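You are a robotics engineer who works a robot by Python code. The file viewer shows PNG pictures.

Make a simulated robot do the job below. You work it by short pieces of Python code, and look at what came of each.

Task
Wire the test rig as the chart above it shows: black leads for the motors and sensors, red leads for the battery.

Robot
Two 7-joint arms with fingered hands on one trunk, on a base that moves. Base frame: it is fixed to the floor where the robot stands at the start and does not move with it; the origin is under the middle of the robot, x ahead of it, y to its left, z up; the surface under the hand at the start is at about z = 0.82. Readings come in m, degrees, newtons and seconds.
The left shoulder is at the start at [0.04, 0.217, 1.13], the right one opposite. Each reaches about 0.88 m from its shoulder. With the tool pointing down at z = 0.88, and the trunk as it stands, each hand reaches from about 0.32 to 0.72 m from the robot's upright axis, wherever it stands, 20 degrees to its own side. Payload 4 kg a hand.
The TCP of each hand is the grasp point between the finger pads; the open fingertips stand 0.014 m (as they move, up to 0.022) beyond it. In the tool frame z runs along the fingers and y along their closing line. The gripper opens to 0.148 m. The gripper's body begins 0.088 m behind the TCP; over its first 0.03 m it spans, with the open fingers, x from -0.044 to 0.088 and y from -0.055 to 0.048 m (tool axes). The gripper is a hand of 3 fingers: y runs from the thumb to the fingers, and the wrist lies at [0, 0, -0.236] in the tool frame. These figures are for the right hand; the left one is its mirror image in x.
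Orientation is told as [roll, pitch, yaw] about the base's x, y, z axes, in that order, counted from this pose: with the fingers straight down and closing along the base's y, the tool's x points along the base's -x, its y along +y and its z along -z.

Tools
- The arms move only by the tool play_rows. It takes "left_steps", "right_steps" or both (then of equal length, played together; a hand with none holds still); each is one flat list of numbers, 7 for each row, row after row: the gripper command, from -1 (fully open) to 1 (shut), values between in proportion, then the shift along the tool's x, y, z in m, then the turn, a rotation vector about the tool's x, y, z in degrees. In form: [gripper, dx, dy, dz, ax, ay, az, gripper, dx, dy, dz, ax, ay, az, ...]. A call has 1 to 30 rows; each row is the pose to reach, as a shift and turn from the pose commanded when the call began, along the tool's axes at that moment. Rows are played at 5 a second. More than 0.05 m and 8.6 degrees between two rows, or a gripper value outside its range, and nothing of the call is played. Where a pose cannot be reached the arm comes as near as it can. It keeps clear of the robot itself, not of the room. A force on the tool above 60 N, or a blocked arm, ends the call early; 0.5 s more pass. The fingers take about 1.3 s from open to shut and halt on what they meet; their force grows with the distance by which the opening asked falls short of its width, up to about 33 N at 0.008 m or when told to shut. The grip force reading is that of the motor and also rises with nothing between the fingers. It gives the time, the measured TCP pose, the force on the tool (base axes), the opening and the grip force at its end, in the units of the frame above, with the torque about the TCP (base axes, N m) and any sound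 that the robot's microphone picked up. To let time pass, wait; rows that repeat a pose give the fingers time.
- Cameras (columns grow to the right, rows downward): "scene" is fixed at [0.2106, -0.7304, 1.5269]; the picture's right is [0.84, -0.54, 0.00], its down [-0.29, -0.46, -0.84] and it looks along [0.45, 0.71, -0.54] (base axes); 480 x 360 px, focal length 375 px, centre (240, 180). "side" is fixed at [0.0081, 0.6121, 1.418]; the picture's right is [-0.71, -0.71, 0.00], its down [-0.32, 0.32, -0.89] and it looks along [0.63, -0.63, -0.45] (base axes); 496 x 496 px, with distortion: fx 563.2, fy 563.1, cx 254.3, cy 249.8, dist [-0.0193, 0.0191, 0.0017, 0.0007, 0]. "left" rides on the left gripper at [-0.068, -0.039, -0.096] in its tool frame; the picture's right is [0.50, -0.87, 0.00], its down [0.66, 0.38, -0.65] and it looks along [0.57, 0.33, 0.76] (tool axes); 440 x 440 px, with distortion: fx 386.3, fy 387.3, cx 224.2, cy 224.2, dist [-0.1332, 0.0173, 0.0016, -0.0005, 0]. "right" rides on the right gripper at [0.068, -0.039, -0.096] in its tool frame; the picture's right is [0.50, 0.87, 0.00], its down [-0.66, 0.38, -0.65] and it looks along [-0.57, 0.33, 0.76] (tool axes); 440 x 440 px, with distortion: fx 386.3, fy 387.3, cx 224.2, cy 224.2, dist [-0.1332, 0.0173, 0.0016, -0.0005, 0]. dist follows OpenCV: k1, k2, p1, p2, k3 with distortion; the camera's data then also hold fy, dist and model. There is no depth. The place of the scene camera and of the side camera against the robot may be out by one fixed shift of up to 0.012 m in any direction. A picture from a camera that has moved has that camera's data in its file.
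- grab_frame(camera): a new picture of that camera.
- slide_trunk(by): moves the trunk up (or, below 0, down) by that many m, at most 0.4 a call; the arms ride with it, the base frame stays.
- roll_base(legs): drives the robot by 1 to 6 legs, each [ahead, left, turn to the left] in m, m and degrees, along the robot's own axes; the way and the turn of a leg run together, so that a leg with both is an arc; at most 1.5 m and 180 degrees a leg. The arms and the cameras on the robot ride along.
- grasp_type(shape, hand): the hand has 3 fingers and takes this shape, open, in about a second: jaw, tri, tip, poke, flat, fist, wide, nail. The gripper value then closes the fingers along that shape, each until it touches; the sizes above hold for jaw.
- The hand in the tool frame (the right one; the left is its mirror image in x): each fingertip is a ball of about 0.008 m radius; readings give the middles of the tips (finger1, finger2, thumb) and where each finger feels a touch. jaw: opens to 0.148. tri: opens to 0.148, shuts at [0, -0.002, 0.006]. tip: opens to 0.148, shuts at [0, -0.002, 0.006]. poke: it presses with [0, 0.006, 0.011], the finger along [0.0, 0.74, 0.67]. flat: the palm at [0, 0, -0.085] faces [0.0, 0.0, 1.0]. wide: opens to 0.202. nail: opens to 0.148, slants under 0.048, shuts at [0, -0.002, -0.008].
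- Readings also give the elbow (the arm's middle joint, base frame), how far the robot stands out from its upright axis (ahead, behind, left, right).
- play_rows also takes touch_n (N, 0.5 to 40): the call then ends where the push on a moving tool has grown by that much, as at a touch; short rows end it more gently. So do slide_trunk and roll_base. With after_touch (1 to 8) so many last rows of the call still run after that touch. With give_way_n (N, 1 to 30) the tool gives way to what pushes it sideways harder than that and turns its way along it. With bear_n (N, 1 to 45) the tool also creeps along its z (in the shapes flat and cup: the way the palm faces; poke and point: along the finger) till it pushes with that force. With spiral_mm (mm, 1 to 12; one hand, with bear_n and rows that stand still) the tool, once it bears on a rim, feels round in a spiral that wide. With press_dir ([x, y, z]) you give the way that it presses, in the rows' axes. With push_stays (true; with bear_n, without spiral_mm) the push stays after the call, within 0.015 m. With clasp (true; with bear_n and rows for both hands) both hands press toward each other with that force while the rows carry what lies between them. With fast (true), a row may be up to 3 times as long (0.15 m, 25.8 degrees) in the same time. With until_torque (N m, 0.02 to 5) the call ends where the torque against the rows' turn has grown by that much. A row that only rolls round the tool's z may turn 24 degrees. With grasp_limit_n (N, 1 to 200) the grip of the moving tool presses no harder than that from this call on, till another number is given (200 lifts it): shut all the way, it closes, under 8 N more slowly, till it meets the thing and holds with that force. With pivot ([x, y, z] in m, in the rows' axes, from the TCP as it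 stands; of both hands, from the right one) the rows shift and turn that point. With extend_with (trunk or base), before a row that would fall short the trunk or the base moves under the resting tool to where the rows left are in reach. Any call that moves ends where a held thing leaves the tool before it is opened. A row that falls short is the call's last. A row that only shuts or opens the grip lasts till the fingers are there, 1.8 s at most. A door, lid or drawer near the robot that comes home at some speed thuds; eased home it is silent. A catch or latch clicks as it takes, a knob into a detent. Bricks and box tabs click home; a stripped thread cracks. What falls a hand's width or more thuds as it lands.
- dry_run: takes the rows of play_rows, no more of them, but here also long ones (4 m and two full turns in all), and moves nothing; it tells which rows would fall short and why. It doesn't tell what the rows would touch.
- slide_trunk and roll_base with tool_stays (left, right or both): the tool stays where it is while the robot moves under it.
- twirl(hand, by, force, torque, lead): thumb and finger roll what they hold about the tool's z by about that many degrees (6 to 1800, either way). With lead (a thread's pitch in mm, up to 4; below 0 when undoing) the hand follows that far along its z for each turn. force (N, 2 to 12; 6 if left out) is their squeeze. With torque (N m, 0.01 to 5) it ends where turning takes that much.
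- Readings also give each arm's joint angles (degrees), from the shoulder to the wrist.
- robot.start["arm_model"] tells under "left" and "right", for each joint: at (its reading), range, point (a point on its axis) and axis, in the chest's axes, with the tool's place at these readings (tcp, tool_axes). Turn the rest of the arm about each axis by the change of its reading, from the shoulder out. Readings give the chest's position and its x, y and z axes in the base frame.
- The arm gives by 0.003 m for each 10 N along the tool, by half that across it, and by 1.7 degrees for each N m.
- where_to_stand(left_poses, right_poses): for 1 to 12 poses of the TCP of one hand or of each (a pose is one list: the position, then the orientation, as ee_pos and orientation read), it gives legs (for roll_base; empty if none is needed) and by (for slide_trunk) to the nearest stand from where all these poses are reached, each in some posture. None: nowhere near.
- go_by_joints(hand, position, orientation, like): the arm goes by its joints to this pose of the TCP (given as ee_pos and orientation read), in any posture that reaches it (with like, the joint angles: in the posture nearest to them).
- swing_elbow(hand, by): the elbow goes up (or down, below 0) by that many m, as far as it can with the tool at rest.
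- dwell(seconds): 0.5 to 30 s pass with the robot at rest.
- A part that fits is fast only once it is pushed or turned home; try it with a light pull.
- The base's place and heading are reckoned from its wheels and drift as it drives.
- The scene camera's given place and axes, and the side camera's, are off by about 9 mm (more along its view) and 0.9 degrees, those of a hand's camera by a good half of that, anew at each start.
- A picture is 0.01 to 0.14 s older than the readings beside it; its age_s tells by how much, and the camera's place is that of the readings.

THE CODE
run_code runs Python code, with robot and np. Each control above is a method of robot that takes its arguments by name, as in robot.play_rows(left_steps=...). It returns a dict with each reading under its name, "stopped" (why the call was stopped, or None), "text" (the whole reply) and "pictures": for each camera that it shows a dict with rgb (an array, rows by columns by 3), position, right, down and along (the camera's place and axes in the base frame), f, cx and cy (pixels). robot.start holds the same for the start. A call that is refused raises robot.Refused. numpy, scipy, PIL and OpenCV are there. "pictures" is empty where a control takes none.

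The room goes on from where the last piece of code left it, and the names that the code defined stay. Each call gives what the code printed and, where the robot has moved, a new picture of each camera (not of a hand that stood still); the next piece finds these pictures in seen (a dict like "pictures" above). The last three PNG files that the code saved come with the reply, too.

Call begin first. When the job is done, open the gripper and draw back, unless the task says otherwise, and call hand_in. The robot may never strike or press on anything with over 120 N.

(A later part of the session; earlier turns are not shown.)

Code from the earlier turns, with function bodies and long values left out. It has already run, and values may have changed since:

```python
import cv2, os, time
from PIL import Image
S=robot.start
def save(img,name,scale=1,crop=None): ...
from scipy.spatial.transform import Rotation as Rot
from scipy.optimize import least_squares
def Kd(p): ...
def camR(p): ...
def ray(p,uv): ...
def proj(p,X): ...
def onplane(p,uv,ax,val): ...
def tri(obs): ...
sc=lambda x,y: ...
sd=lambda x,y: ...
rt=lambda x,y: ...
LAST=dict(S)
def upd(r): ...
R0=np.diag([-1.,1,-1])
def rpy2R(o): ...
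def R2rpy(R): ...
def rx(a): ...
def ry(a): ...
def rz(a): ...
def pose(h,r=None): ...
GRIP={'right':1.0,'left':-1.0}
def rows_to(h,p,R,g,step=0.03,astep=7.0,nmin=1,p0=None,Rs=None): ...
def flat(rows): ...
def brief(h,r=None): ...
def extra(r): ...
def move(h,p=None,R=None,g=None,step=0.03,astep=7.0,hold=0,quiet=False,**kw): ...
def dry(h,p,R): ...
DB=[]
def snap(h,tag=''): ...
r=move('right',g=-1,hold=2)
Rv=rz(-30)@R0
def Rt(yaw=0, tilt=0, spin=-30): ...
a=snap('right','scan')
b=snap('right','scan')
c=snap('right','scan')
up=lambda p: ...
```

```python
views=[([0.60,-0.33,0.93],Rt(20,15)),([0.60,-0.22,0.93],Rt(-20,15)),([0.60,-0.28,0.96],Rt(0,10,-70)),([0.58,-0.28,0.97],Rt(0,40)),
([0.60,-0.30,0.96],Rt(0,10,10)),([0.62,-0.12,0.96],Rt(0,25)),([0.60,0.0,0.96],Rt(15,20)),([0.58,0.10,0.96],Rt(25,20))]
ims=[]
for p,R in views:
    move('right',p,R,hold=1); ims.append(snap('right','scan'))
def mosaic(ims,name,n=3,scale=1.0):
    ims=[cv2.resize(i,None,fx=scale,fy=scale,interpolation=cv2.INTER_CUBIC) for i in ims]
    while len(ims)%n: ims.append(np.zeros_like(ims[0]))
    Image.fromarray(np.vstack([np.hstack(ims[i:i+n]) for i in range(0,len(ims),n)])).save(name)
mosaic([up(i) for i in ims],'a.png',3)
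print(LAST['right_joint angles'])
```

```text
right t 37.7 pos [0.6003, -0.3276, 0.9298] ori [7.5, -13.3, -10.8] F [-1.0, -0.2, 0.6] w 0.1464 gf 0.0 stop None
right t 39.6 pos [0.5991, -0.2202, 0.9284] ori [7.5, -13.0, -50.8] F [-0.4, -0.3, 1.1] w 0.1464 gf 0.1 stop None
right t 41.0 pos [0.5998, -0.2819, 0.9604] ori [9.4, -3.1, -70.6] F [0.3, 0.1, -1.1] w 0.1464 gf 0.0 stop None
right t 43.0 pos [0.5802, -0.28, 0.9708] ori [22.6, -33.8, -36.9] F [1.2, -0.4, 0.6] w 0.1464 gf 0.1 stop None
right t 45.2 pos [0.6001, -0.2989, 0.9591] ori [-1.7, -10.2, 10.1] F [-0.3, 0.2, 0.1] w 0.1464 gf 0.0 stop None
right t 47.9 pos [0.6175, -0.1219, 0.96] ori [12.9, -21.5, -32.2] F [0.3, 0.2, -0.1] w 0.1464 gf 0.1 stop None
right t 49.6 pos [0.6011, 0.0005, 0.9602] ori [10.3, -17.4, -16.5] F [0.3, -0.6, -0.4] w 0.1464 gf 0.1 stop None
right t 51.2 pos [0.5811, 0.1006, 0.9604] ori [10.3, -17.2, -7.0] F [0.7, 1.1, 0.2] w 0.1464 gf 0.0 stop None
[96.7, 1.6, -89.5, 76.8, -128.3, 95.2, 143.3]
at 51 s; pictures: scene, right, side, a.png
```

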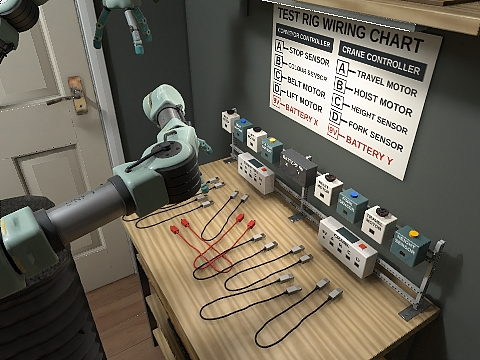

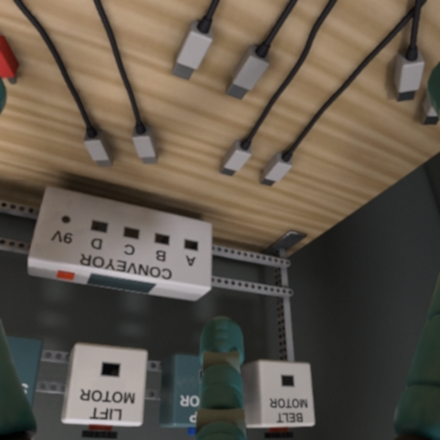

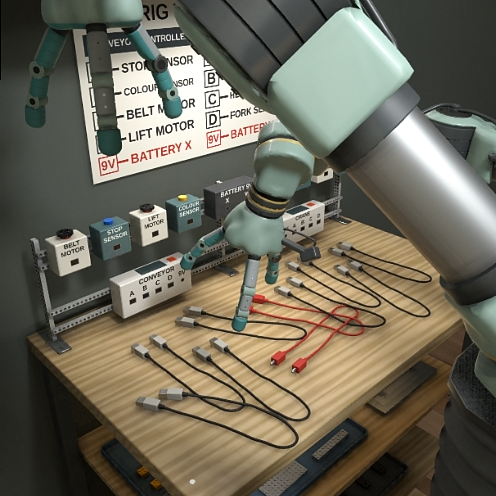

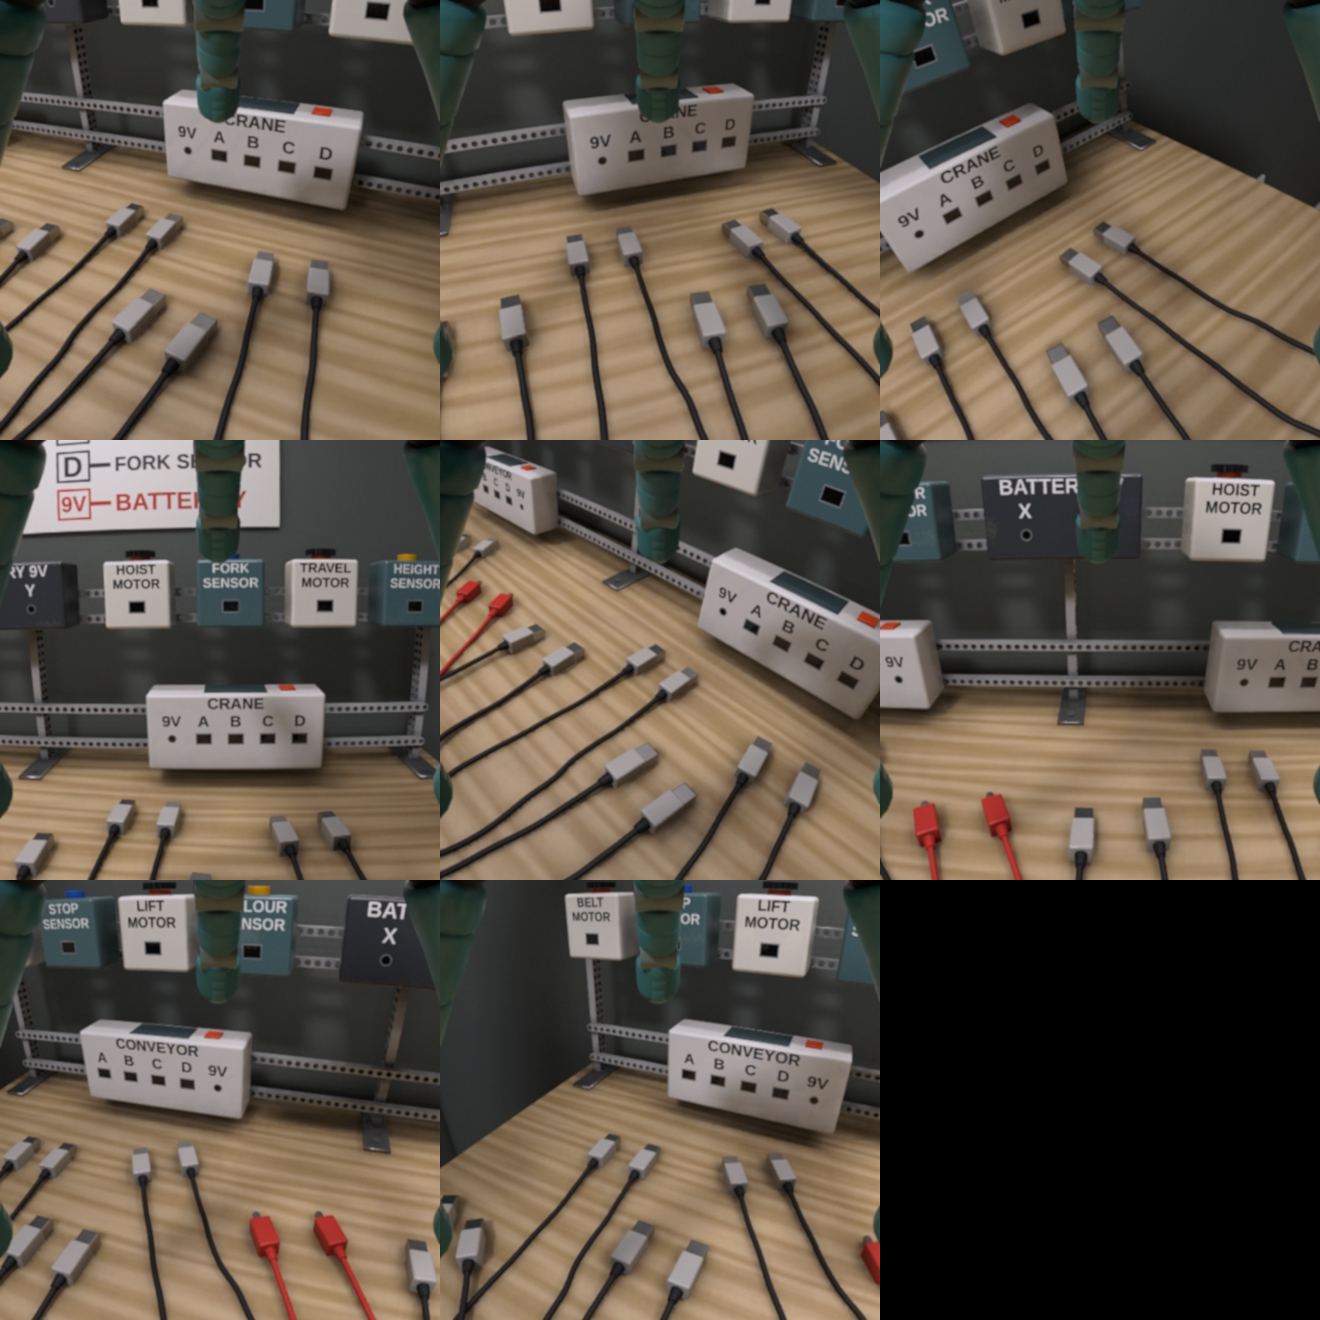

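```python
# hand-picked (upside-down picture coordinates) socket centres
obs={}
def ob(i,s=1.0,off=(0,0),**kw):
    for k,(x,y) in kw.items():
        x=(x-off[0]+.5)/s-.5; y=(y-off[1]+.5)/s-.5
        obs[(i,k)]=np.array([439-x,439-y])
ob(0,2.5,batY=(195,143),hoist=(443,139),fork=(658,141),travel=(869,149),cr9=(519,384),crA=(581,385),crB=(644,386),crC=(707,387),crD=(769,388))
ob(1,2.5,hoist=(222,201),travel=(795,194),cr9=(349,578),crA=(437,578),crB=(526,578),crC=(616,579),crD=(705,578))
ob(2,2.5,cr9=(389,50),crC=(711,50),crD=(816,54))
ob(3,1,(0,0),cr9=(187,150),crA=(219,155),crB=(252,161),crC=(287,167),crD=(323,173),travel=(377,10))
ob(4,1,(440,0),cr9=(602,160),crA=(636,155),crB=(668,150),crC=(699,146),crD=(729,141))
ob(5,1,(880,0),cr9=(919,233),crA=(952,215),crB=(984,198),crC=(1013,182),crD=(1042,166),fork=(924,56),travel=(1031,18))
ob(6,1,(0,440),batY=(31,609),hoist=(137,607),fork=(231,606),travel=(325,605),height=(415,606),cr9=(172,738),crA=(204,738),crB=(236,738),crC=(268,738),crD=(299,738))
ob(7,1,(440,440),hoist=(726,460),fork=(832,495),cr9=(722,611),crA=(751,627),crB=(781,643),crC=(814,661),crD=(848,680),cv9=(521,507))
ob(8,1,(880,440),batX=(1026,535),hoist=(1231,536),cv9=(898,679),cr9=(1244,682),crA=(1277,682),crB=(1309,682),colour=(905,538))
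ob(9,1,(0,880),stop=(68,947),lift=(153,948),colour=(252,951),batX=(385,960),cvA=(104,1073),cvB=(131,1076),cvC=(158,1080),cvD=(187,1084),cv9=(217,1088))
ob(10,1,(440,880),belt=(592,939),lift=(769,950),cvA=(689,1075),cvB=(718,1080),cvC=(748,1086),cvD=(780,1093),cv9=(814,1100))
names=sorted({k for i,k in obs})
X={}
for k in names:
    o=[(DB[i],obs[(i,kk)]) for i,kk in obs if kk==k]
    if len(o)>1:
        X[k],e=tri(o); print(k,X[k],e*1000)
    else: X[k]=onplane(*o[0],0,0.768); print(k,X[k])
for p in DB[:3]:
    print(p['tR'].T@(p['position']-p['tp']), (p['tR'].T@camR(p)).T.ravel())
```

```text
batX [ 0.7911 -0.0704  0.9806] [0.7828 0.7828]
batY [ 0.7757 -0.1224  0.981 ] [0.312 0.312]
belt [0.768  0.2417 0.9836]
colour [0.8    0.0258 0.9795] [0.6188 0.6188]
cr9 [ 0.7725 -0.2408  0.8689] [0.9496 1.2607 2.3868 0.5521 0.3993 1.5132 1.5934 1.619  2.0578]
crA [ 0.7727 -0.2685  0.869 ] [1.5464 1.0388 0.5901 0.7829 1.7542 1.6107 1.0242 1.717 ]
crB [ 0.7719 -0.296   0.8692] [1.3863 1.0797 0.5568 0.7261 2.0306 1.703  1.5116 1.6573]
crC [ 0.7706 -0.3237  0.8693] [0.7587 1.0503 2.0161 0.978  0.9135 1.0877 1.9734 1.8105]
crD [ 0.7689 -0.351   0.8703] [0.6273 0.9429 2.3608 1.0382 0.4849 0.7887 1.3981 1.6478]
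cv9 [0.7825 0.0474 0.8671] [1.6122 1.8472 1.3199 1.1608]
cvA [0.7817 0.157  0.8692] [0.1022 0.1022]
cvB [0.7848 0.1307 0.8681] [0.0252 0.0252]
cvC [0.7843 0.1035 0.868 ] [0.2233 0.2233]
cvD [0.784  0.0759 0.8677] [0.0701 0.0701]
fork [ 0.7694 -0.2914  0.9831] [0.4435 1.1905 0.1715 0.9984]
height [ 0.768  -0.4437  0.9847]
hoist [ 0.775  -0.2141  0.9818] [0.8892 0.9166 0.3731 0.5653 0.7808]
lift [0.7838 0.0999 0.9818] [0.1344 0.1344]
stop [0.768  0.1656 0.9842]
travel [ 0.7674 -0.3678  0.9835] [0.589  0.7007 0.5631 0.7216 1.289 ]
[ 0.069  -0.0395 -0.0941] [ 0.4996  0.8663 -0.0023 -0.6557  0.3764 -0.6545 -0.5661  0.3285  0.7561]
[ 0.0682 -0.0399 -0.0955] [ 0.5004  0.8658  0.0003 -0.6541  0.3783 -0.655  -0.5672  0.3276  0.7557]
[ 0.0691 -0.0383 -0.0956] [ 0.5014  0.8652  0.0021 -0.6528  0.3798 -0.6554 -0.5678  0.3272  0.7553]
at 51 s; pictures: none, as the robot has not moved
```

```python
from scipy.sparse import lil_matrix
def gray(p): return cv2.cvtColor(p['rgb'],cv2.COLOR_RGB2GRAY).astype(np.float32)
def ortho(p,c,u,v,su,sv,res=0.0002,img=None):
    nu,nv=int(round(su/res)),int(round(sv/res))
    a=(np.arange(nu)-(nu-1)/2)*res; b=(np.arange(nv)-(nv-1)/2)*res
    A,B=np.meshgrid(a,b)
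    P=np.array(c)+A.reshape(-1,1)*np.array(u)+B.reshape(-1,1)*np.array(v)
    uv=proj(p,P).astype(np.float32).reshape(nv,nu,2)
    return cv2.remap(p['rgb'] if img is None else img,uv[...,0],uv[...,1],cv2.INTER_CUBIC),P.reshape(nv,nu,3)
def refine_sock(p,uv,rnd,xf):
    c=onplane(p,uv,0,xf)
    for it in range(3):
        im,P=ortho(p,c,[0,-1,0],[0,0,-1],0.010 if rnd else 0.019,0.010 if rnd else 0.015,img=gray(p))
        # point symmetry of the clipped picture
        bg=np.median(np.r_[im[0],im[-1],im[:,0],im[:,-1]]); dk=np.percentile(im,10)
        fg=np.median(im[im.shape[0]//2-6:im.shape[0]//2+6,im.shape[1]//2-6:im.shape[1]//2+6])
        w=np.clip((bg-im)/(bg-fg+1e-6),0.3,0.7)-0.3
        c=(P*w[...,None]).sum((0,1))/w.sum()
    return proj(p,c)[0]
obs2={}
for (i,k),uv in obs.items():
    if k.startswith('bat'): obs2[(i,k)]=uv; continue
    u2=refine_sock(DB[i],uv,k.endswith('9'),X[k][0])
    obs2[(i,k)]=u2 if np.linalg.norm(u2-uv)<1.5 else uv
print(np.std([obs2[k]-obs[k] for k in obs],0),np.mean([obs2[k]-obs[k] for k in obs],0))
# SIFT tracks
fm=np.ones((440,440),np.uint8)*255
fm[310:,192:252]=0; fm[300:,:45]=0; fm[270:,390:]=0; fm[55:130,:12]=0; fm[55:130,420:]=0
sift=cv2.SIFT_create(contrastThreshold=0.015)
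F=[sift.detectAndCompute(cv2.resize(gray(p).astype(np.uint8),None,fx=2,fy=2,interpolation=cv2.INTER_CUBIC),cv2.resize(fm,None,fx=2,fy=2)) for p in DB[:11]]
bf=cv2.BFMatcher()
pairs=[]
for i in range(11):
    for j in range(i+1,11):
        for m,n in bf.knnMatch(F[i][1],F[j][1],k=2):
            if m.distance<0.75*n.distance:
                a=(np.array(F[i][0][m.queryIdx].pt)-0.25+.5)/2-.5; b=(np.array(F[j][0][m.trainIdx].pt)-0.25+.5)/2-.5
                if F[i][0][m.queryIdx].size>16: continue
                Xw,e=tri([(DB[i],a),(DB[j],b)])
                if e.max()<0.002 and 0.5<Xw[0]<0.88 and 0.8<Xw[2]<1.2: pairs.append((i,j,a,b,Xw))
print(len(pairs))
```

```text
[0.3331 0.3149] [ 0.116  -0.0024]
2235
at 51 s; pictures: none, as the robot has not moved
```

```python
def corr_cam(p,m,d=None):
    R=camR(p); pos=np.array(p['position'])+R@m[:3]; R=R@Rot.from_rotvec(m[3:6]).as_matrix()
    if d is not None: pos=pos+d[:3]; R=Rot.from_rotvec(d[3:]).as_matrix()@R
    q=dict(p); q.update(position=pos,right=R[:,0],down=R[:,1],along=R[:,2]); return q
def normpt(p,uv):
    o,v=ray(p,uv); v=camR(p).T@v; return v
def run_ba(cams,pairs,obs2,names,X):
    N=len(cams)
    I=np.array([q[0] for q in pairs]);J=np.array([q[1] for q in pairs])
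    VA=np.array([normpt(cams[q[0]],q[2]) for q in pairs]);VB=np.array([normpt(cams[q[1]],q[3]) for q in pairs])
    keys=list(obs2)
    def res(x):
        m=x[:6];D=x[6:6+6*N].reshape(N,6);XX=x[6+6*N:].reshape(-1,3)
        cs=[corr_cam(cams[i],m,D[i]) for i in range(N)]
        Rs=np.array([camR(c) for c in cs]);Os=np.array([c['position'] for c in cs])
        a=np.einsum('nij,nj->ni',Rs[I],VA);b=np.einsum('nij,nj->ni',Rs[J],VB);t=Os[J]-Os[I]
        e=np.einsum('ni,ni->n',np.cross(a,b),t)/np.sqrt((np.cross(t,a)**2).sum(1)+(np.cross(t,b)**2).sum(1))*386/0.5
        e=np.sign(e)*np.sqrt(np.log1p(e*e))*0.6
        r2=np.concatenate([(proj(cs[i],XX[names.index(k)])[0]-obs2[(i,k)])/0.35 for i,k in keys])
        r3=(XX-np.array([X[k] for k in names])).ravel()/0.02
        return np.r_[e,r2,(D[:,:3]/0.0007).ravel(),(D[:,3:]/np.radians(0.15)).ravel(),m[:3]/0.004,m[3:]/0.008,r3]
    x0=np.r_[np.zeros(6+6*N),np.array([X[k] for k in names]).ravel()]
    s=least_squares(res,x0,x_scale=0.001,max_nfev=25)
    cov=np.linalg.inv(s.jac.T@s.jac)
    r=res(s.x); print('rms sock',np.std(r[len(I):len(I)+2*len(keys)])*0.35,'med ep',np.median(abs(r[:len(I)])))
    return s.x[:6],s.x[6:6+6*N].reshape(N,6),dict(zip(names,s.x[6+6*N:].reshape(-1,3))),np.sqrt(np.diag(cov))[:6]
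t0=time.time()
mR,D,XS,sg=run_ba(DB[:11],pairs,obs2,names,X)
print(time.time()-t0)
print('mount',mR[:3]*1000,np.degrees(mR[3:]),'sig',sg[:3]*1000,np.degrees(sg[3:]))
print(np.c_[D[:,:3]*1000,np.degrees(D[:,3:])])
for k in sorted(XS,key=lambda k:(XS[k][2]>0.9,-XS[k][1])): print(k,XS[k])
CS=[corr_cam(DB[i],mR,D[i]) for i in range(11)]
W=np.array([tri([(CS[i],a),(CS[j],b)])[0] for i,j,a,b,_ in pairs if np.linalg.norm(CS[i]['position']-CS[j]['position'])>0.05])
print(np.histogram(W[:,2],bins=np.arange(0.81,0.85,0.001)))
```

```text
rms sock 0.11016797439621237 med ep 0.14671798197294622
11.445935249328613
mount [ 2.9747  1.4987 -4.399 ] [ 0.0665 -0.2831  0.4396] sig [0.6947 0.8946 0.949 ] [0.137  0.1109 0.1087]
[[ 0.1118  0.0591 -0.0675 -0.0366 -0.0641  0.0835]
 [ 0.5075  0.1194  0.2206 -0.0077  0.0091  0.0325]
 [ 0.4789 -0.0107  0.288   0.0544 -0.0618 -0.0832]
 [-0.0234  0.2421 -0.8701 -0.0141 -0.0392 -0.0121]
 [ 0.0983  0.1794  0.1373 -0.0545  0.0316 -0.051 ]
 [-0.186   0.2576 -0.3098 -0.0073 -0.0436 -0.0137]
 [-0.3937 -0.5103  0.4904  0.1181  0.036  -0.0829]
 [-0.3325 -0.3016  0.1357 -0.06    0.0741  0.0721]
 [-0.0836  0.2285  0.1264 -0.0252 -0.0148  0.0495]
 [-0.2442 -0.422  -0.3202  0.0238  0.0979 -0.0926]
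 [ 0.0946  0.1492  0.1194 -0.0218 -0.0229  0.0499]]
cvA [0.7834 0.1594 0.8699]
cvB [0.7822 0.1313 0.8701]
cvC [0.7815 0.1035 0.8701]
cvD [0.7812 0.0758 0.8699]
cv9 [0.7808 0.048  0.8697]
cr9 [ 0.7738 -0.2394  0.8701]
crA [ 0.7731 -0.2674  0.8702]
crB [ 0.7717 -0.2953  0.8706]
crC [ 0.7716 -0.3233  0.8704]
crD [ 0.7707 -0.3511  0.8705]
belt [0.7676 0.2431 0.987 ]
stop [0.7678 0.1664 0.9867]
lift [0.7818 0.0998 0.9845]
colour [0.7909 0.024  0.983 ]
batX [ 0.7797 -0.0703  0.9841]
batY [ 0.7764 -0.1208  0.9844]
hoist [ 0.7745 -0.2132  0.9847]
fork [ 0.772  -0.2911  0.9851]
travel [ 0.7703 -0.3687  0.9852]
height [ 0.767  -0.4457  0.9854]
(array([ 0,  1,  1,  3,  1,  4,  5, 21, 18, 37, 53, 34, 37, 36, 28, 22, 16, 23, 17, 13, 17, 19, 13, 11,  9,  3,  4,  1,  0,  4,  3,  0,  1,  0,  0,  3,  2,  4,
        4]), array([0.81 , 0.811, 0.812, 0.813, 0.814, 0.815, 0.816, 0.817, 0.818, 0.819, 0.82 , 0.821, 0.822, 0.823, 0.824, 0.825, 0.826, 0.827, 0.828, 0.829, 0.83 ,
       0.831, 0.832, 0.833, 0.834, 0.835, 0.836, 0.837, 0.838, 0.839, 0.84 , 0.841, 0.842, 0.843, 0.844, 0.845, 0.846, 0.847, 0.848, 0.849]))
at 51 s; pictures: none, as the robot has not moved
```

```python
def grid_on(im,res,every=0.005):
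    im=im.copy(); h,w=im.shape[:2]; s=every/res
    for k in range(-40,41):
        x=int(round((w-1)/2+k*s)); y=int(round((h-1)/2+k*s))
        if 0<=x<w: im[::4,x]=(0,255,0) if k else (255,0,0)
        if 0<=y<h: im[y,::4]=(0,255,0) if k else (255,0,0)
    return im
c=onplane(CS[2],(439-655/2.5,439-630/2.5),2,0.831); print(c)
ims=[grid_on(ortho(CS[i],c,[0,-1,0],[-1,0,0],0.04,0.06,0.0001)[0],0.0001) for i in [2,3,4,5,7,0]]
mosaic(ims,'a.png',3)
ims=[grid_on(ortho(CS[i],XS[k],[0,-1,0],[0,0,-1],0.04,0.03,0.0001)[0],0.0001) for i,k in [(1,'crB'),(3,'crD'),(1,'travel'),(7,'fork'),(1,'cr9'),(8,'batX')]]
mosaic(ims,'b.png',3)
```

```text
[ 0.6257 -0.3011  0.831 ]
at 51 s; pictures: a.png, b.png
```

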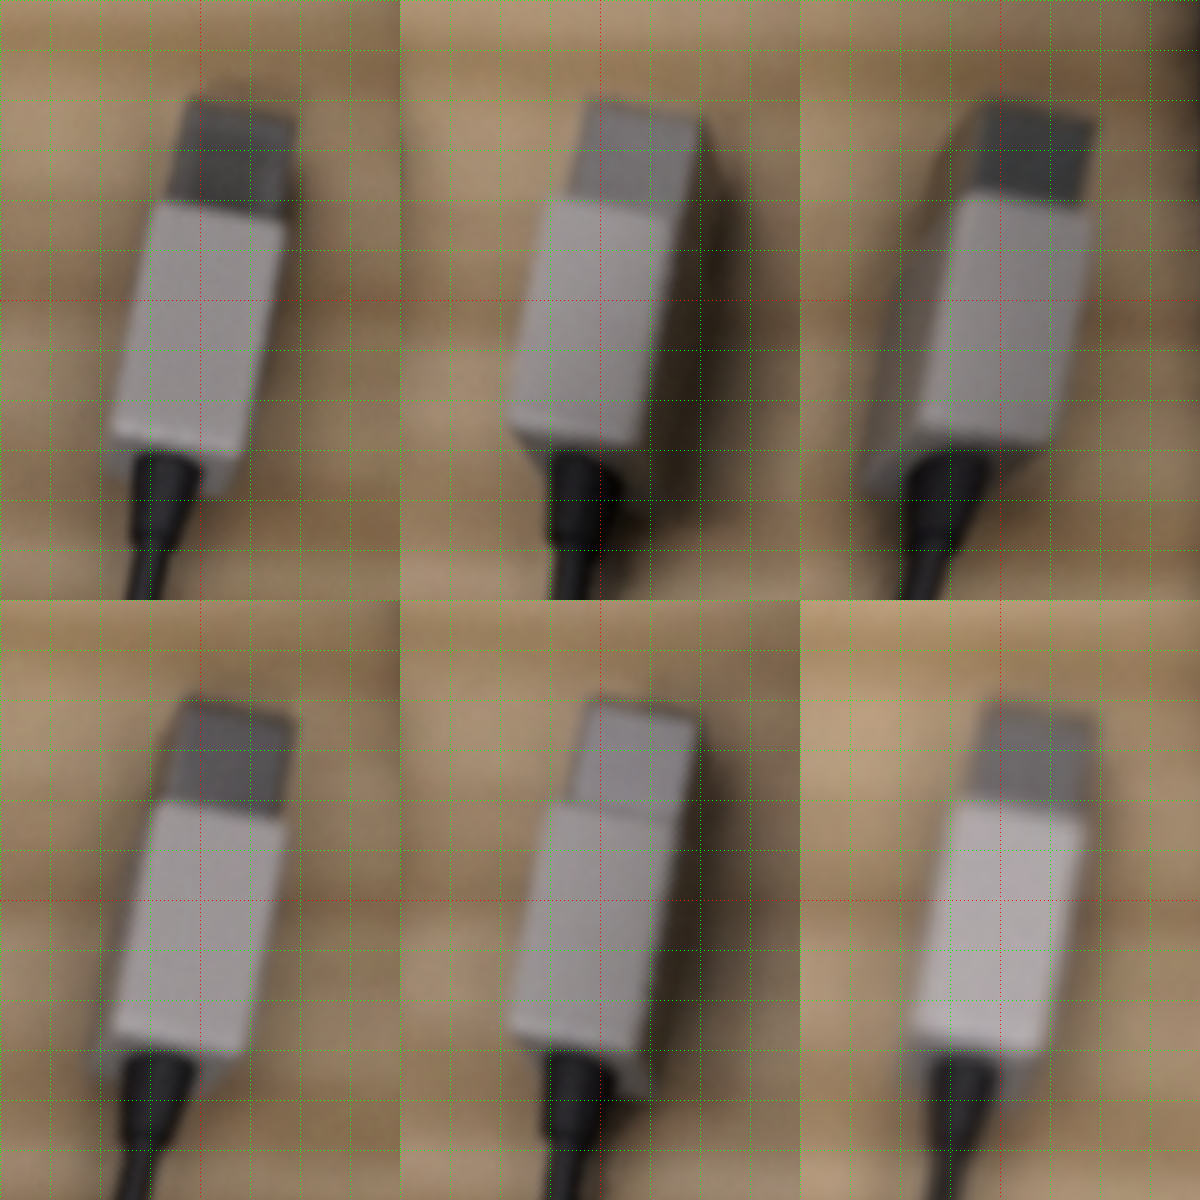

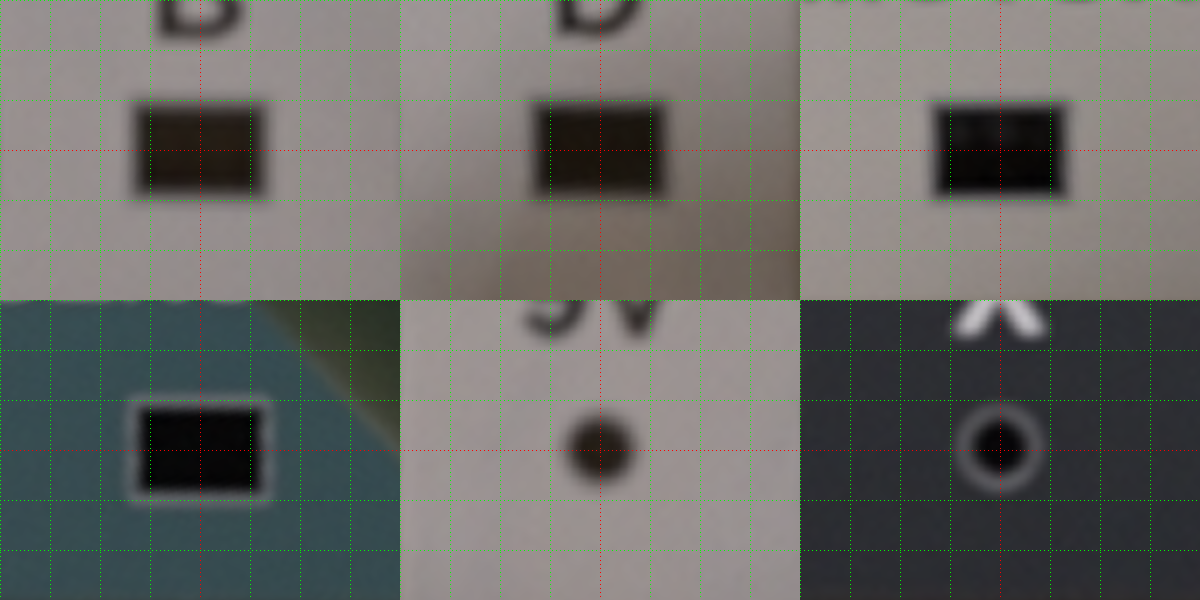

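```python
# nominal mount of the right camera in the tool frame
offs=np.array([p['tR'].T@(p['position']-p['tp']) for p in DB[:11]]); print(offs.mean(0),offs.std(0))
Rm=Rot.from_matrix(np.array([p['tR'].T@camR(p) for p in DB[:11]])).mean().as_matrix(); print(Rm.T)
CAMN={'right':(np.array([0.068,-0.0392,-0.096]),Rm)}
pt=dict(DB[0]); pt.update(position=CAMN['right'][0],right=Rm[:,0],down=Rm[:,1],along=Rm[:,2])
ptc=corr_cam(pt,mR); print(ptc['position'])
def onpl(p,uv,n,d):
    o,v=ray(p,uv); return o+v*(d-o@n)/(v@n)
for nm,rad,n,uvs in [('thumb',np.array([0,-1.,0]),np.array([1.,0,0]),[(215,270),(48,314)]),('f1',np.array([.866,.5,0]),np.array([.5,-.866,0]),[(452,246),(581,315)])]:
    for uv,d in zip(uvs,(0.009,0.011)):
        q=onpl(ptc,((uv[0]+.5)/1.5-.5,(uv[1]+.5)/1.5-.5),n,d); print(nm,'r',q@rad,'z',q[2])
print(dry('left',[0.5,0.25,1.0],rz(180)@R0))
```

```text
[ 0.0682 -0.0392 -0.0961] [0.0005 0.0007 0.0009]
[[ 0.5006  0.8657 -0.0005]
 [-0.6548  0.3784 -0.6542]
 [-0.5662  0.3279  0.7563]]
[ 0.071  -0.0375 -0.1003]
thumb r 0.027491217292757976 z -0.013640940600825519
thumb r 0.048096471317653086 z -0.04110461680735555
f1 r 0.03265653551599702 z -0.0102901483701765
f1 r 0.04706207608911972 z -0.041597634370076325
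every row is in reach
left fingertips at the last pose, as now bent (base frame): [[0.428, 0.21, 0.995], [0.57, 0.21, 0.995], [0.499, 0.333, 0.995]]
at 51 s; pictures: scene, side
```

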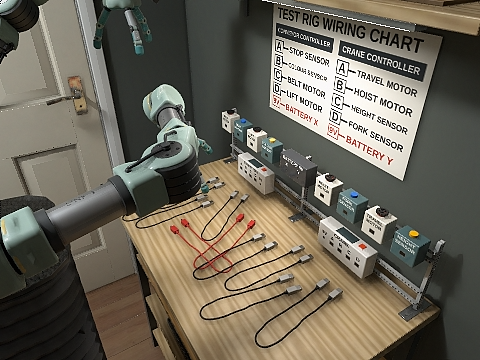

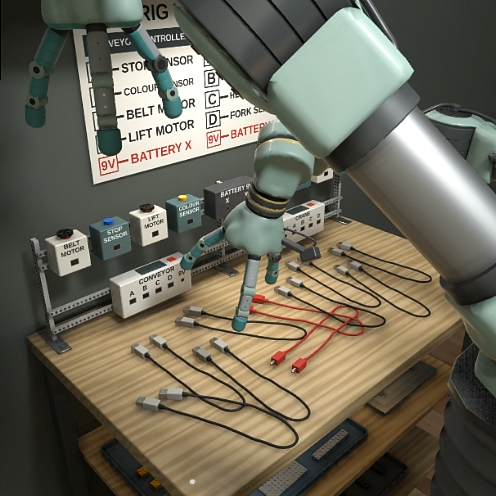

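```python
def Rw(yaw=0,tilt=55): return Rt(yaw,tilt,90)
MOUNT={'right':mR}
def cc(p): return corr_cam(p,MOUNT[p['cam']])
TOP=[]
for p,R in [([0.60,0.12,1.03],Rt(20,-15)),([0.60,-0.05,1.03],Rt(10,-25)),([0.60,-0.28,1.03],Rt(0,-25))]:
    move('right',p,R,hold=1,quiet=True); TOP.append(snap('right','top'))
move('right',[0.58,-0.33,1.03],Rt(0,10,30),quiet=True)
print(dry('right',[0.64,-0.33,1.0],Rw(0,55)))
def table_map(ps,c=(0.60,-0.08),su=0.84,sv=0.44,res=0.0006,z=0.826):
    acc=None
    for p in ps:
        q=cc(p) if p['cam'] in MOUNT else p
        im,P=ortho(q,[c[0],c[1],z],[0,-1,0],[-1,0,0],su,sv,res)
        Xc=(P-q['position'])@camR(q); ok=(Xc[...,2]>0)&(np.hypot(Xc[...,0],Xc[...,1])<0.95*Xc[...,2])
        m=ortho(q,[c[0],c[1],z],[0,-1,0],[-1,0,0],su,sv,res,img=p.get('mask',fm if p['cam']=='right' else fm[:,::-1].copy()))[0]>250
        w=ok*m*(q['position'][2]-z)/np.linalg.norm(P-q['position'],axis=2)**3
        if acc is None: acc=im*(w>0)[...,None].astype(np.uint8);W=w
        else: s=w>W; acc[s]=im[s]; W=np.maximum(W,w)
    h,w=acc.shape[:2]; acc=np.ascontiguousarray(acc)
    for y in np.arange(-0.6,0.5,0.05):
        u=int(round((w-1)/2-(y-c[1])/res))
        if 0<=u<w: acc[::6,u]=(0,255,255); cv2.putText(acc,'%.2f'%y,(u+2,12),0,0.4,(0,255,255))
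    for x in np.arange(0.3,0.9,0.05):
        v=int(round((h-1)/2-(x-c[0])/res))
        if 0<=v<h: acc[v,::6]=(0,255,255); cv2.putText(acc,'%.2f'%x,(2,v-2),0,0.4,(0,255,255))
    return acc
save(table_map(TOP),'a.png')
```

```text
>> right hand out of reach, approached as far as the arm can: row 4 (row 4: joint 2 at its end (1 is at the shoulder); short by 0.009 m and 4.0 degrees)
  >> right hand out of reach, approached as far as the arm can: row 1 (row 1: joint 2 at its end (1 is at the shoulder); short by 0.018 m and 3.0 degrees)
  >> right hand out of reach, approached as far as the arm can: row 11 (row 11: the arm is stretched; short by 0.021 m and 2.0 degrees)
every row is in reach
right fingertips at the last pose, as now bent (base frame): [[0.62, -0.4, 0.963], [0.62, -0.258, 0.964], [0.691, -0.33, 1.064]]
at 60 s; pictures: scene, right, side, a.png
```

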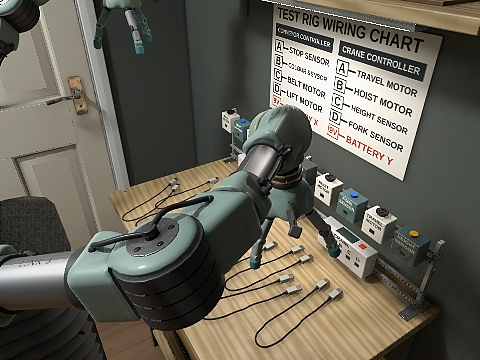

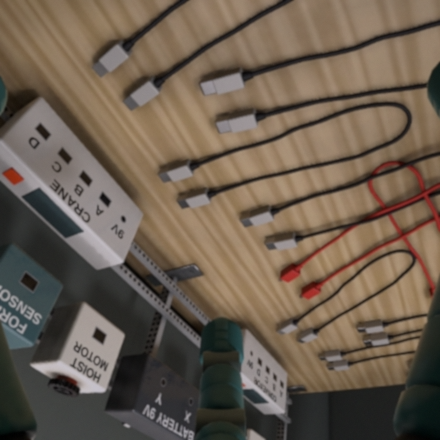

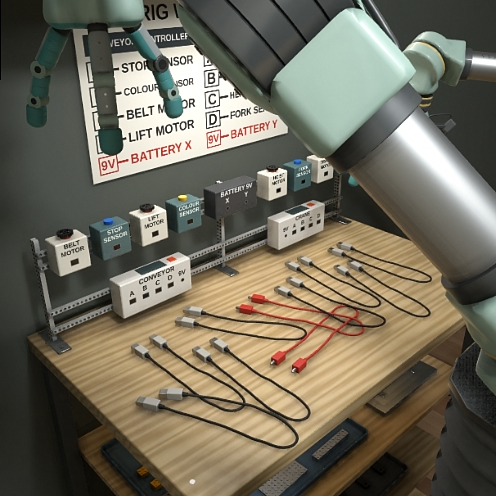

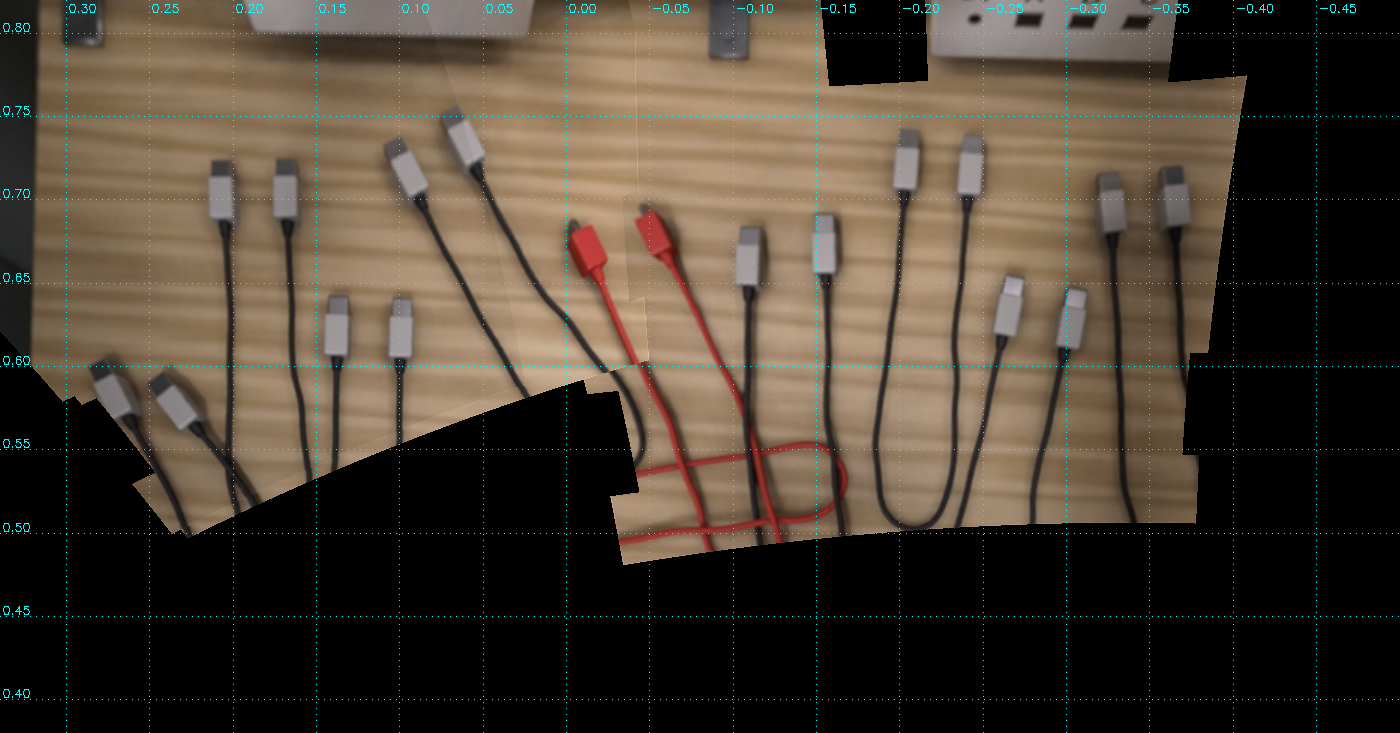

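```python
from scipy.ndimage import map_coordinates, gaussian_filter
from scipy.optimize import minimize
# plug frame: x toward nose, y left, z up; origin at centre of the rear face of the body
DIM={'b':dict(Lb=0.024,Wb=0.0135,Hb=0.0105,Ln=0.012,Wn=0.0117,Hn=0.008)}
def box_edges(x0,x1,w,h,skip_rear=False):
    E=[]
    for sy in(-1,1):
        for sz in(-1,1): E.append(([x0,sy*w/2,sz*h/2],[x1,sy*w/2,sz*h/2],[0,sy,0],[0,0,sz]))
    for sx,x in((-1,x0),(1,x1)):
        if sx<0 and skip_rear: continue
        for sz in(-1,1): E.append(([x,-w/2,sz*h/2],[x,w/2,sz*h/2],[sx,0,0],[0,0,sz]))
        for sy in(-1,1): E.append(([x,sy*w/2,-h/2],[x,sy*w/2,h/2],[sx,0,0],[0,sy,0]))
    return [tuple(np.array(a,float) for a in e) for e in E]
def hit_box(P,o,lo,hi):
    d=o-P; d[np.abs(d)<1e-12]=1e-12
    t0=(np.array(lo)-P)/d;t1=(np.array(hi)-P)/d
    tn=np.minimum(t0,t1).max(1);tf=np.maximum(t0,t1).min(1)
    return (tf>np.maximum(tn,0)+1e-4)&(tn<1)
def plug_pts(d,o,kind='b',ns=None):
    E=box_edges(0,d['Lb'],d['Wb'],d['Hb'])
    if kind=='b': E+=box_edges(d['Lb'],d['Lb']+d['Ln'],d['Wn'],d['Hn'],True)
    else:
        a=np.array([0,-o[2],o[1]]);a/=np.linalg.norm(a); n=np.array([0,o[1],o[2]])/np.hypot(o[1],o[2])
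        for s in(-1,1): E.append((np.array([d['Lb'],0,0])+s*a*d['Wn']/2,np.array([d['Lb']+d['Ln'],0,0])+s*a*d['Wn']/2,n,n))
    P=[];T=[]
    for a,b,n1,n2 in E:
        if (o-a)@n1>0 or (o-a)@n2>0:
            L=np.linalg.norm(b-a); n=16 if L>0.0195 else 8
            t=np.linspace(0.1,0.9,n)[:,None]; P.append(a+(b-a)*t);T.append(np.tile((b-a)/L,(n,1)))
    P=np.vstack(P);T=np.vstack(T); e=0.0002
    vis=~hit_box(P,o,[e,-d['Wb']/2+e,-d['Hb']/2+e],[d['Lb']-e,d['Wb']/2-e,d['Hb']/2-e])
    vis&=~hit_box(P,o,[d['Lb']-e,-d['Wn']/2+e,-d['Hn']/2+e],[d['Lb']+d['Ln']-e,d['Wn']/2-e,d['Hn']/2-e])
    vis&=~hit_box(P,o,[-0.02,-0.0035,-0.0035],[-e,0.0035,0.0035])
    return P,T,vis
def finger_mask(rgb):
    f=cv2.GaussianBlur(rgb.astype(np.float32),(0,0),1.0)
    m=((f[...,1]>f[...,0]*1.18+3)).astype(np.uint8)
    return cv2.dilate(m,np.ones((5,5),np.uint8))
def grads(p):
    if '_g' not in p:
        f=np.sqrt(p['rgb'].astype(np.float32))*16
        ch=np.dstack([f.mean(2),(f[...,0]-f[...,2])*2.0])
        p['_g']=[(gaussian_filter(ch[...,c],0.8,order=(0,1)),gaussian_filter(ch[...,c],0.8,order=(1,0))) for c in range(2)]
        p['_m']=1-gaussian_filter(finger_mask(p['rgb']).astype(np.float32),0.7)
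    return p['_g'],p['_m']
def edge_score(p,pos,R,d,kind='b',raw=False):
    G,M=grads(p)
    P,T,vis=plug_pts(d,R.T@(p['position']-pos),kind); P=P[vis];T=T[vis]
    uv=proj(p,np.vstack([pos+P@R.T,pos+(P+T*1e-4)@R.T])); n=len(P)
    t=uv[n:]-uv[:n];uv=uv[:n]; t/=np.linalg.norm(t,axis=1)[:,None]+1e-12
    s=0;co=[uv[:,1],uv[:,0]]
    for gx,gy in G: s=s+(map_coordinates(gx,co,order=1)*-t[:,1]+map_coordinates(gy,co,order=1)*t[:,0])**2
    s=np.sqrt(np.sqrt(s)+1)*map_coordinates(M,co,order=1)
    return s if raw else s.sum()
def overlay(p,items,half=0.035,size=400,c=None,pts=()):
    pos,R,d,kind=items[0] if items else (c,np.eye(3),None,None)
    if c is None: c=pos+R@np.array([0.02,0,0])
    uv0=proj(p,c)[0]; r=half*p['f']/((c-p['position'])@p['along']); s=size/(2*r)
    up_=proj(p,c+np.array([0.003,0,0.01]))[0]-uv0; ang=np.arctan2(up_[0],-up_[1])
    A=s*np.array([[np.cos(ang),np.sin(ang)],[-np.sin(ang),np.cos(ang)]]); b=np.array([size/2,size/2])-A@uv0
    im=cv2.warpAffine(p['rgb'],np.c_[A,b],(size,size),flags=cv2.INTER_CUBIC)
    for pos,R,d,kind in items:
        P,T,vis=plug_pts(d,R.T@(p['position']-pos),kind)
        for u in proj(p,pos+P[vis]@R.T)@A.T+b: cv2.circle(im,tuple(int(round(x)) for x in u),1,(0,255,0),-1)
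    for q,col in pts:
        for u in proj(p,q)@A.T+b: cv2.circle(im,tuple(int(round(x)) for x in u),1,col,-1)
    return im
vs=[CS[i] for i in [2,3,4,5,7,0]]
def f(x):
    d=dict(zip(['Lb','Wb','Hb','Ln','Wn','Hn'],x[4:]/1000))
    return -sum(edge_score(p,x[:3]/1000,rz(x[3]*2),d) for p in vs)
x0=np.array([611.3,-298.8,825.7,-5.2,24,13.5,10.5,12,11.7,8])
s=minimize(f,x0,method='Powell',options=dict(xtol=1e-2,ftol=1e-4,direc=np.eye(10)*0.2),bounds=[(a-1.5,a+1.5) for a in x0]); print(s.x,s.fun,f(x0))
d=dict(zip(['Lb','Wb','Hb','Ln','Wn','Hn'],s.x[4:]/1000))
mosaic([overlay(p,[(s.x[:3]/1000,rz(s.x[3]*2),d,'b')],0.025) for p in vs],'a.png')
```

```text
[ 610.8918 -298.4849  826.7937   -5.7081   23.3419   13.6345   11.4265   11.2726   11.5118    7.9823] -2908.9242173374914 -2791.017868398045
at 60 s; pictures: a.png
```

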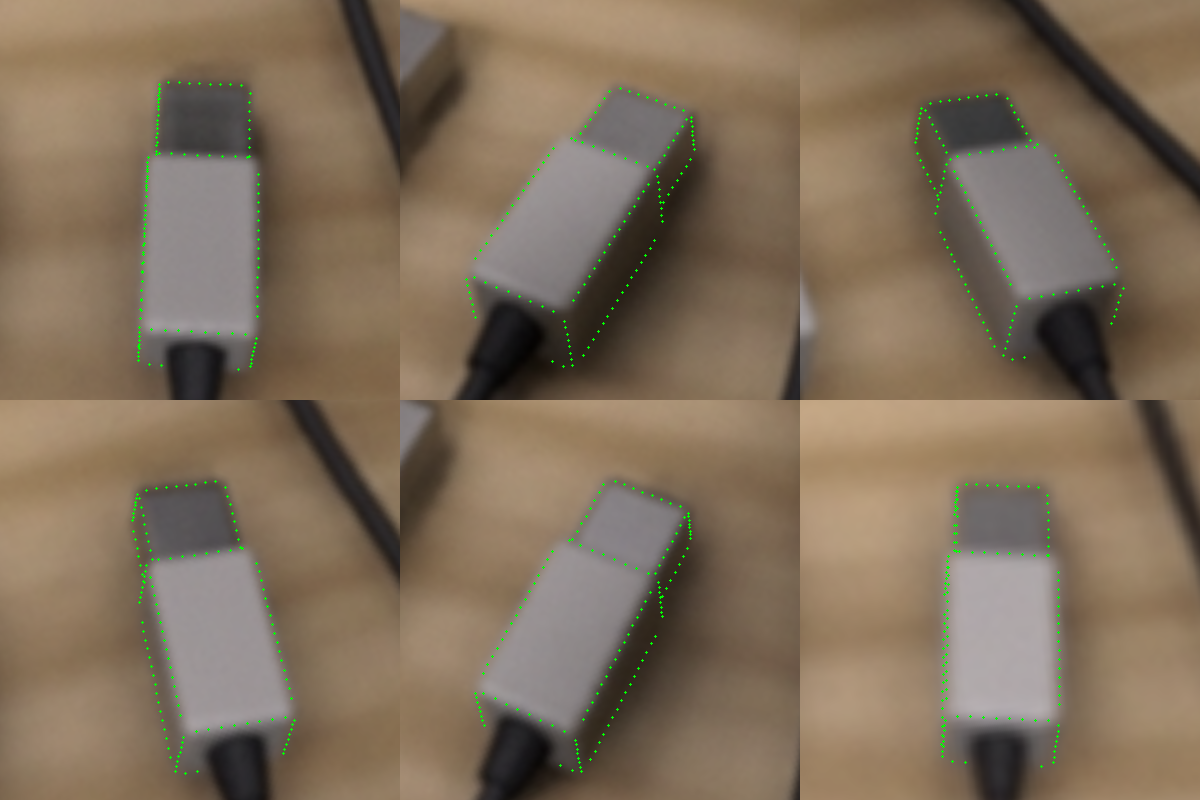

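```python
DIM['b']=dict(Lb=0.0235,Wb=0.0136,Hb=0.0115,Ln=0.0113,Wn=0.0116,Hn=0.008)
ZT=0.821; ZP=0.8268
PIC={}
def upd(r):
    LAST.update({k:v for k,v in r.items() if k!='pictures'})
    for h in('left','right'):
        PIC.pop(h,None) if h+'_ee_pos' in r else None
    for k,p in r['pictures'].items():
        p=dict(p);p['cam']=k; PIC[k]=p
    return r
def pic(h,fresh=False):
    if fresh or h not in PIC:
        p=dict(robot.grab_frame(camera=h)['pictures'][h]);p['cam']=h;PIC[h]=p
    return PIC[h]
Ml=np.diag([-1.,1,1]); CAMN['left']=(Ml@CAMN['right'][0],Ml@Rm@Ml)
def tool_of(p):
    t,Rm_=CAMN[p['cam']]; R=camR(p)@Rm_.T
    return np.array(p['position'])-R@t,R
def pose(h,r=None):
    if r is not None: return np.array(r[h+'_ee_pos'],float),rpy2R(r[h+'_orientation'])
    return tool_of(pic(h))
def view(h,fresh=False):
    p=pic(h,fresh); q=cc(p); q['tp'],q['tR']=tool_of(p); q['tips']=np.array(LAST[h+'_fingertips']); return q
PINCH=np.array([0,0.0085,0.006])
def gval(w): return 1-2*w/0.148
def pinch_pose(pt,yaw,tilt):
    R=Rw(yaw,tilt); return np.array(pt)-R@PINCH,R
def fit_table(ps,xy,yaw,kind='b',rng=0.004,yr=10,z=None):
    z=z or (ZT+DIM[kind]['Hb']/2)
    d=DIM[kind]
    def mk(x):
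        R=rz(x[2]*3); return np.array([x[0]/1000,x[1]/1000,z])-R@[d['Lb']*0.7,0,0],R
    f=lambda x:-sum(edge_score(p,*mk(x),d,kind) for p in ps)
    c=np.array(xy)*1000; g=np.arange(-rng*1000,rng*1000+.1,1.0)
    cand=sorted([(f([c[0]+a,c[1]+b,(yaw+y)/3]),c[0]+a,c[1]+b,(yaw+y)/3) for a in g for b in g for y in np.arange(-yr,yr+1,5)])[:4]
    s=min([minimize(f,k[1:],method='Nelder-Mead',options=dict(xatol=0.02,fatol=0.02,initial_simplex=np.array(k[1:])+np.vstack([np.zeros(3),np.eye(3)*0.5]))) for k in cand],key=lambda s:s.fun)
    pos,R=mk(s.x); return pos,s.x[2]*3,-s.fun
pos,yaw,sc_=fit_table([CS[2],CS[3],CS[4]],(0.702,-0.364),0); print(pos,yaw,sc_)
print(pose('left'),LAST['left_ee_pos'])
move('right',[0.64,-0.35,0.98],Rw(0,50),g=gval(0.027))
r=move('right',*pinch_pose(pos+rz(yaw)@[0.005,0,0]+[0,0,0.04],yaw,50),hold=2)
print(r['pictures'].keys(),r['right_fingertips'],r['right_elbow'],r['right_joint angles'])
v=view('right')
pos2,yaw2,sc_=fit_table([v],(pos+rz(yaw)@[0.0165,0,0])[:2],yaw,rng=0.002); print(pos2,yaw2,sc_)
mosaic([overlay(v,[(pos,rz(yaw),DIM['b'],'b')]),overlay(v,[(pos2,rz(yaw2),DIM['b'],'b')])],'a.png',2)
```

```text
[ 0.6825 -0.3645  0.8267] 5.778793290539866 1442.6127012659251
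(array([0.5242, 0.3181, 1.2707]), array([[-1.    , -0.0009, -0.0018],
       [-0.0009,  1.    , -0.0002],
       [ 0.0018, -0.0002, -1.    ]])) [0.5258, 0.319, 1.2697]
right t 62.5 pos [0.6381, -0.35, 0.9799] ori [-50.0, -0.1, 89.8] F [0.2, -0.5, 0.6] w 0.0254 gf 0.1 stop None
right t 64.5 pos [0.6887, -0.364, 0.8769] ori [-49.9, 0.1, 96.0] F [-0.6, -0.4, 0.0] w 0.0265 gf 0.1 stop None
dict_keys([]) [[0.0176, 0.0118, 0.0063], [-0.0187, 0.0106, 0.0056], [-0.0003, -0.0225, 0.0061]] [0.2681, -0.5007, 1.1202] [90.5, 56.0, -109.0, 89.7, -141.9, 37.1, 47.1]
[ 0.6833 -0.3642  0.8267] 4.117818811765019 130.71164659800934
at 65 s; pictures: scene, right, side, a.png
```

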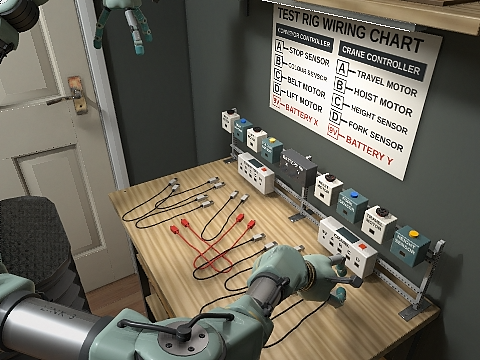

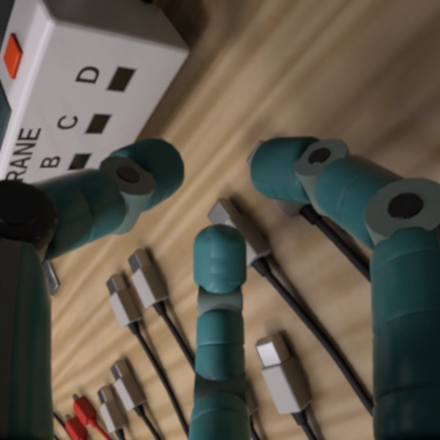

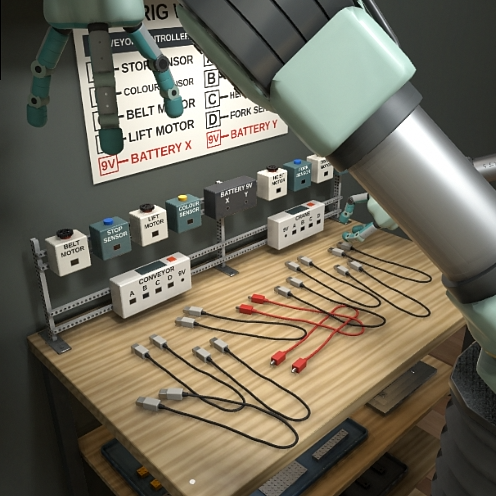

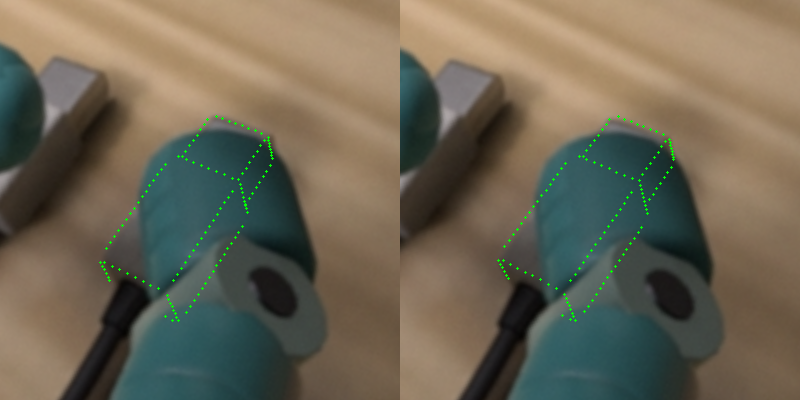

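```python
def full(h):
    for l in LAST['text'].split('\n'):
        if l.startswith(h) and not any(k in l for k in('joint','elbow','shape')): print('   ',l)
def tipsw(h):
    p,R=pose(h); return p+np.array(LAST[h+'_fingertips'])@R.T
pk=pos+rz(yaw)@[0.0055,0,0]
move('right',*pinch_pose(pk+[0,0,0.018],yaw,50),hold=1)
v1=view('right')
r=move('right',*pinch_pose(pk+[0,0,-0.002],yaw,50),step=0.002,touch_n=3)
full('right'); print(tipsw('right'))
v=view('right')
mosaic([overlay(v1,[(pos,rz(yaw),DIM['b'],'b')]),overlay(v,[(pos,rz(yaw),DIM['b'],'b')])],'a.png',2,1.5)
```

```text
right t 65.5 pos [0.6894, -0.364, 0.8548] ori [-50.2, 0.1, 95.9] F [0.3, -0.1, -0.2] w 0.0265 gf 0.0 stop None
right t 68.0 pos [0.6892, -0.3624, 0.841] ori [-49.9, -0.1, 96.0] F [0.0, 0.3, 1.6] w 0.0262 gf 0.1 stop stopped in row 10 (right hand): the force on the tool changed by as much as was asked; the commanded pose now lies on the row's line, as far along as the tool got
  >> stopped in row 10 (right hand): the force on the tool changed by as much as was asked; the commanded pose now lies on the row's line, as far along as the tool got
    right_ee_pos: [0.6892, -0.3624, 0.841]
    right_orientation: [-49.9, -0.1, 96.0]
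    right_contact_force: [0.0, 0.3, 1.6]
    right_torque: [0.01, -0.01, 0.02]
    right_width: 0.0262
    right_finger_force: 0.1
    right_fingertips: [[0.0172, 0.0104, 0.007], [-0.0182, 0.0099, 0.0053], [-0.0003, -0.0225, 0.0061]]
    right_touch: [[0.0207, 0.017, 0.0111], [-0.0204, 0.0171, 0.0106], -]
[[ 0.6881 -0.379   0.8275]
 [ 0.6835 -0.3439  0.829 ]
 [ 0.7067 -0.3595  0.8532]]
at 68 s; pictures: scene, right, side, a.png
```

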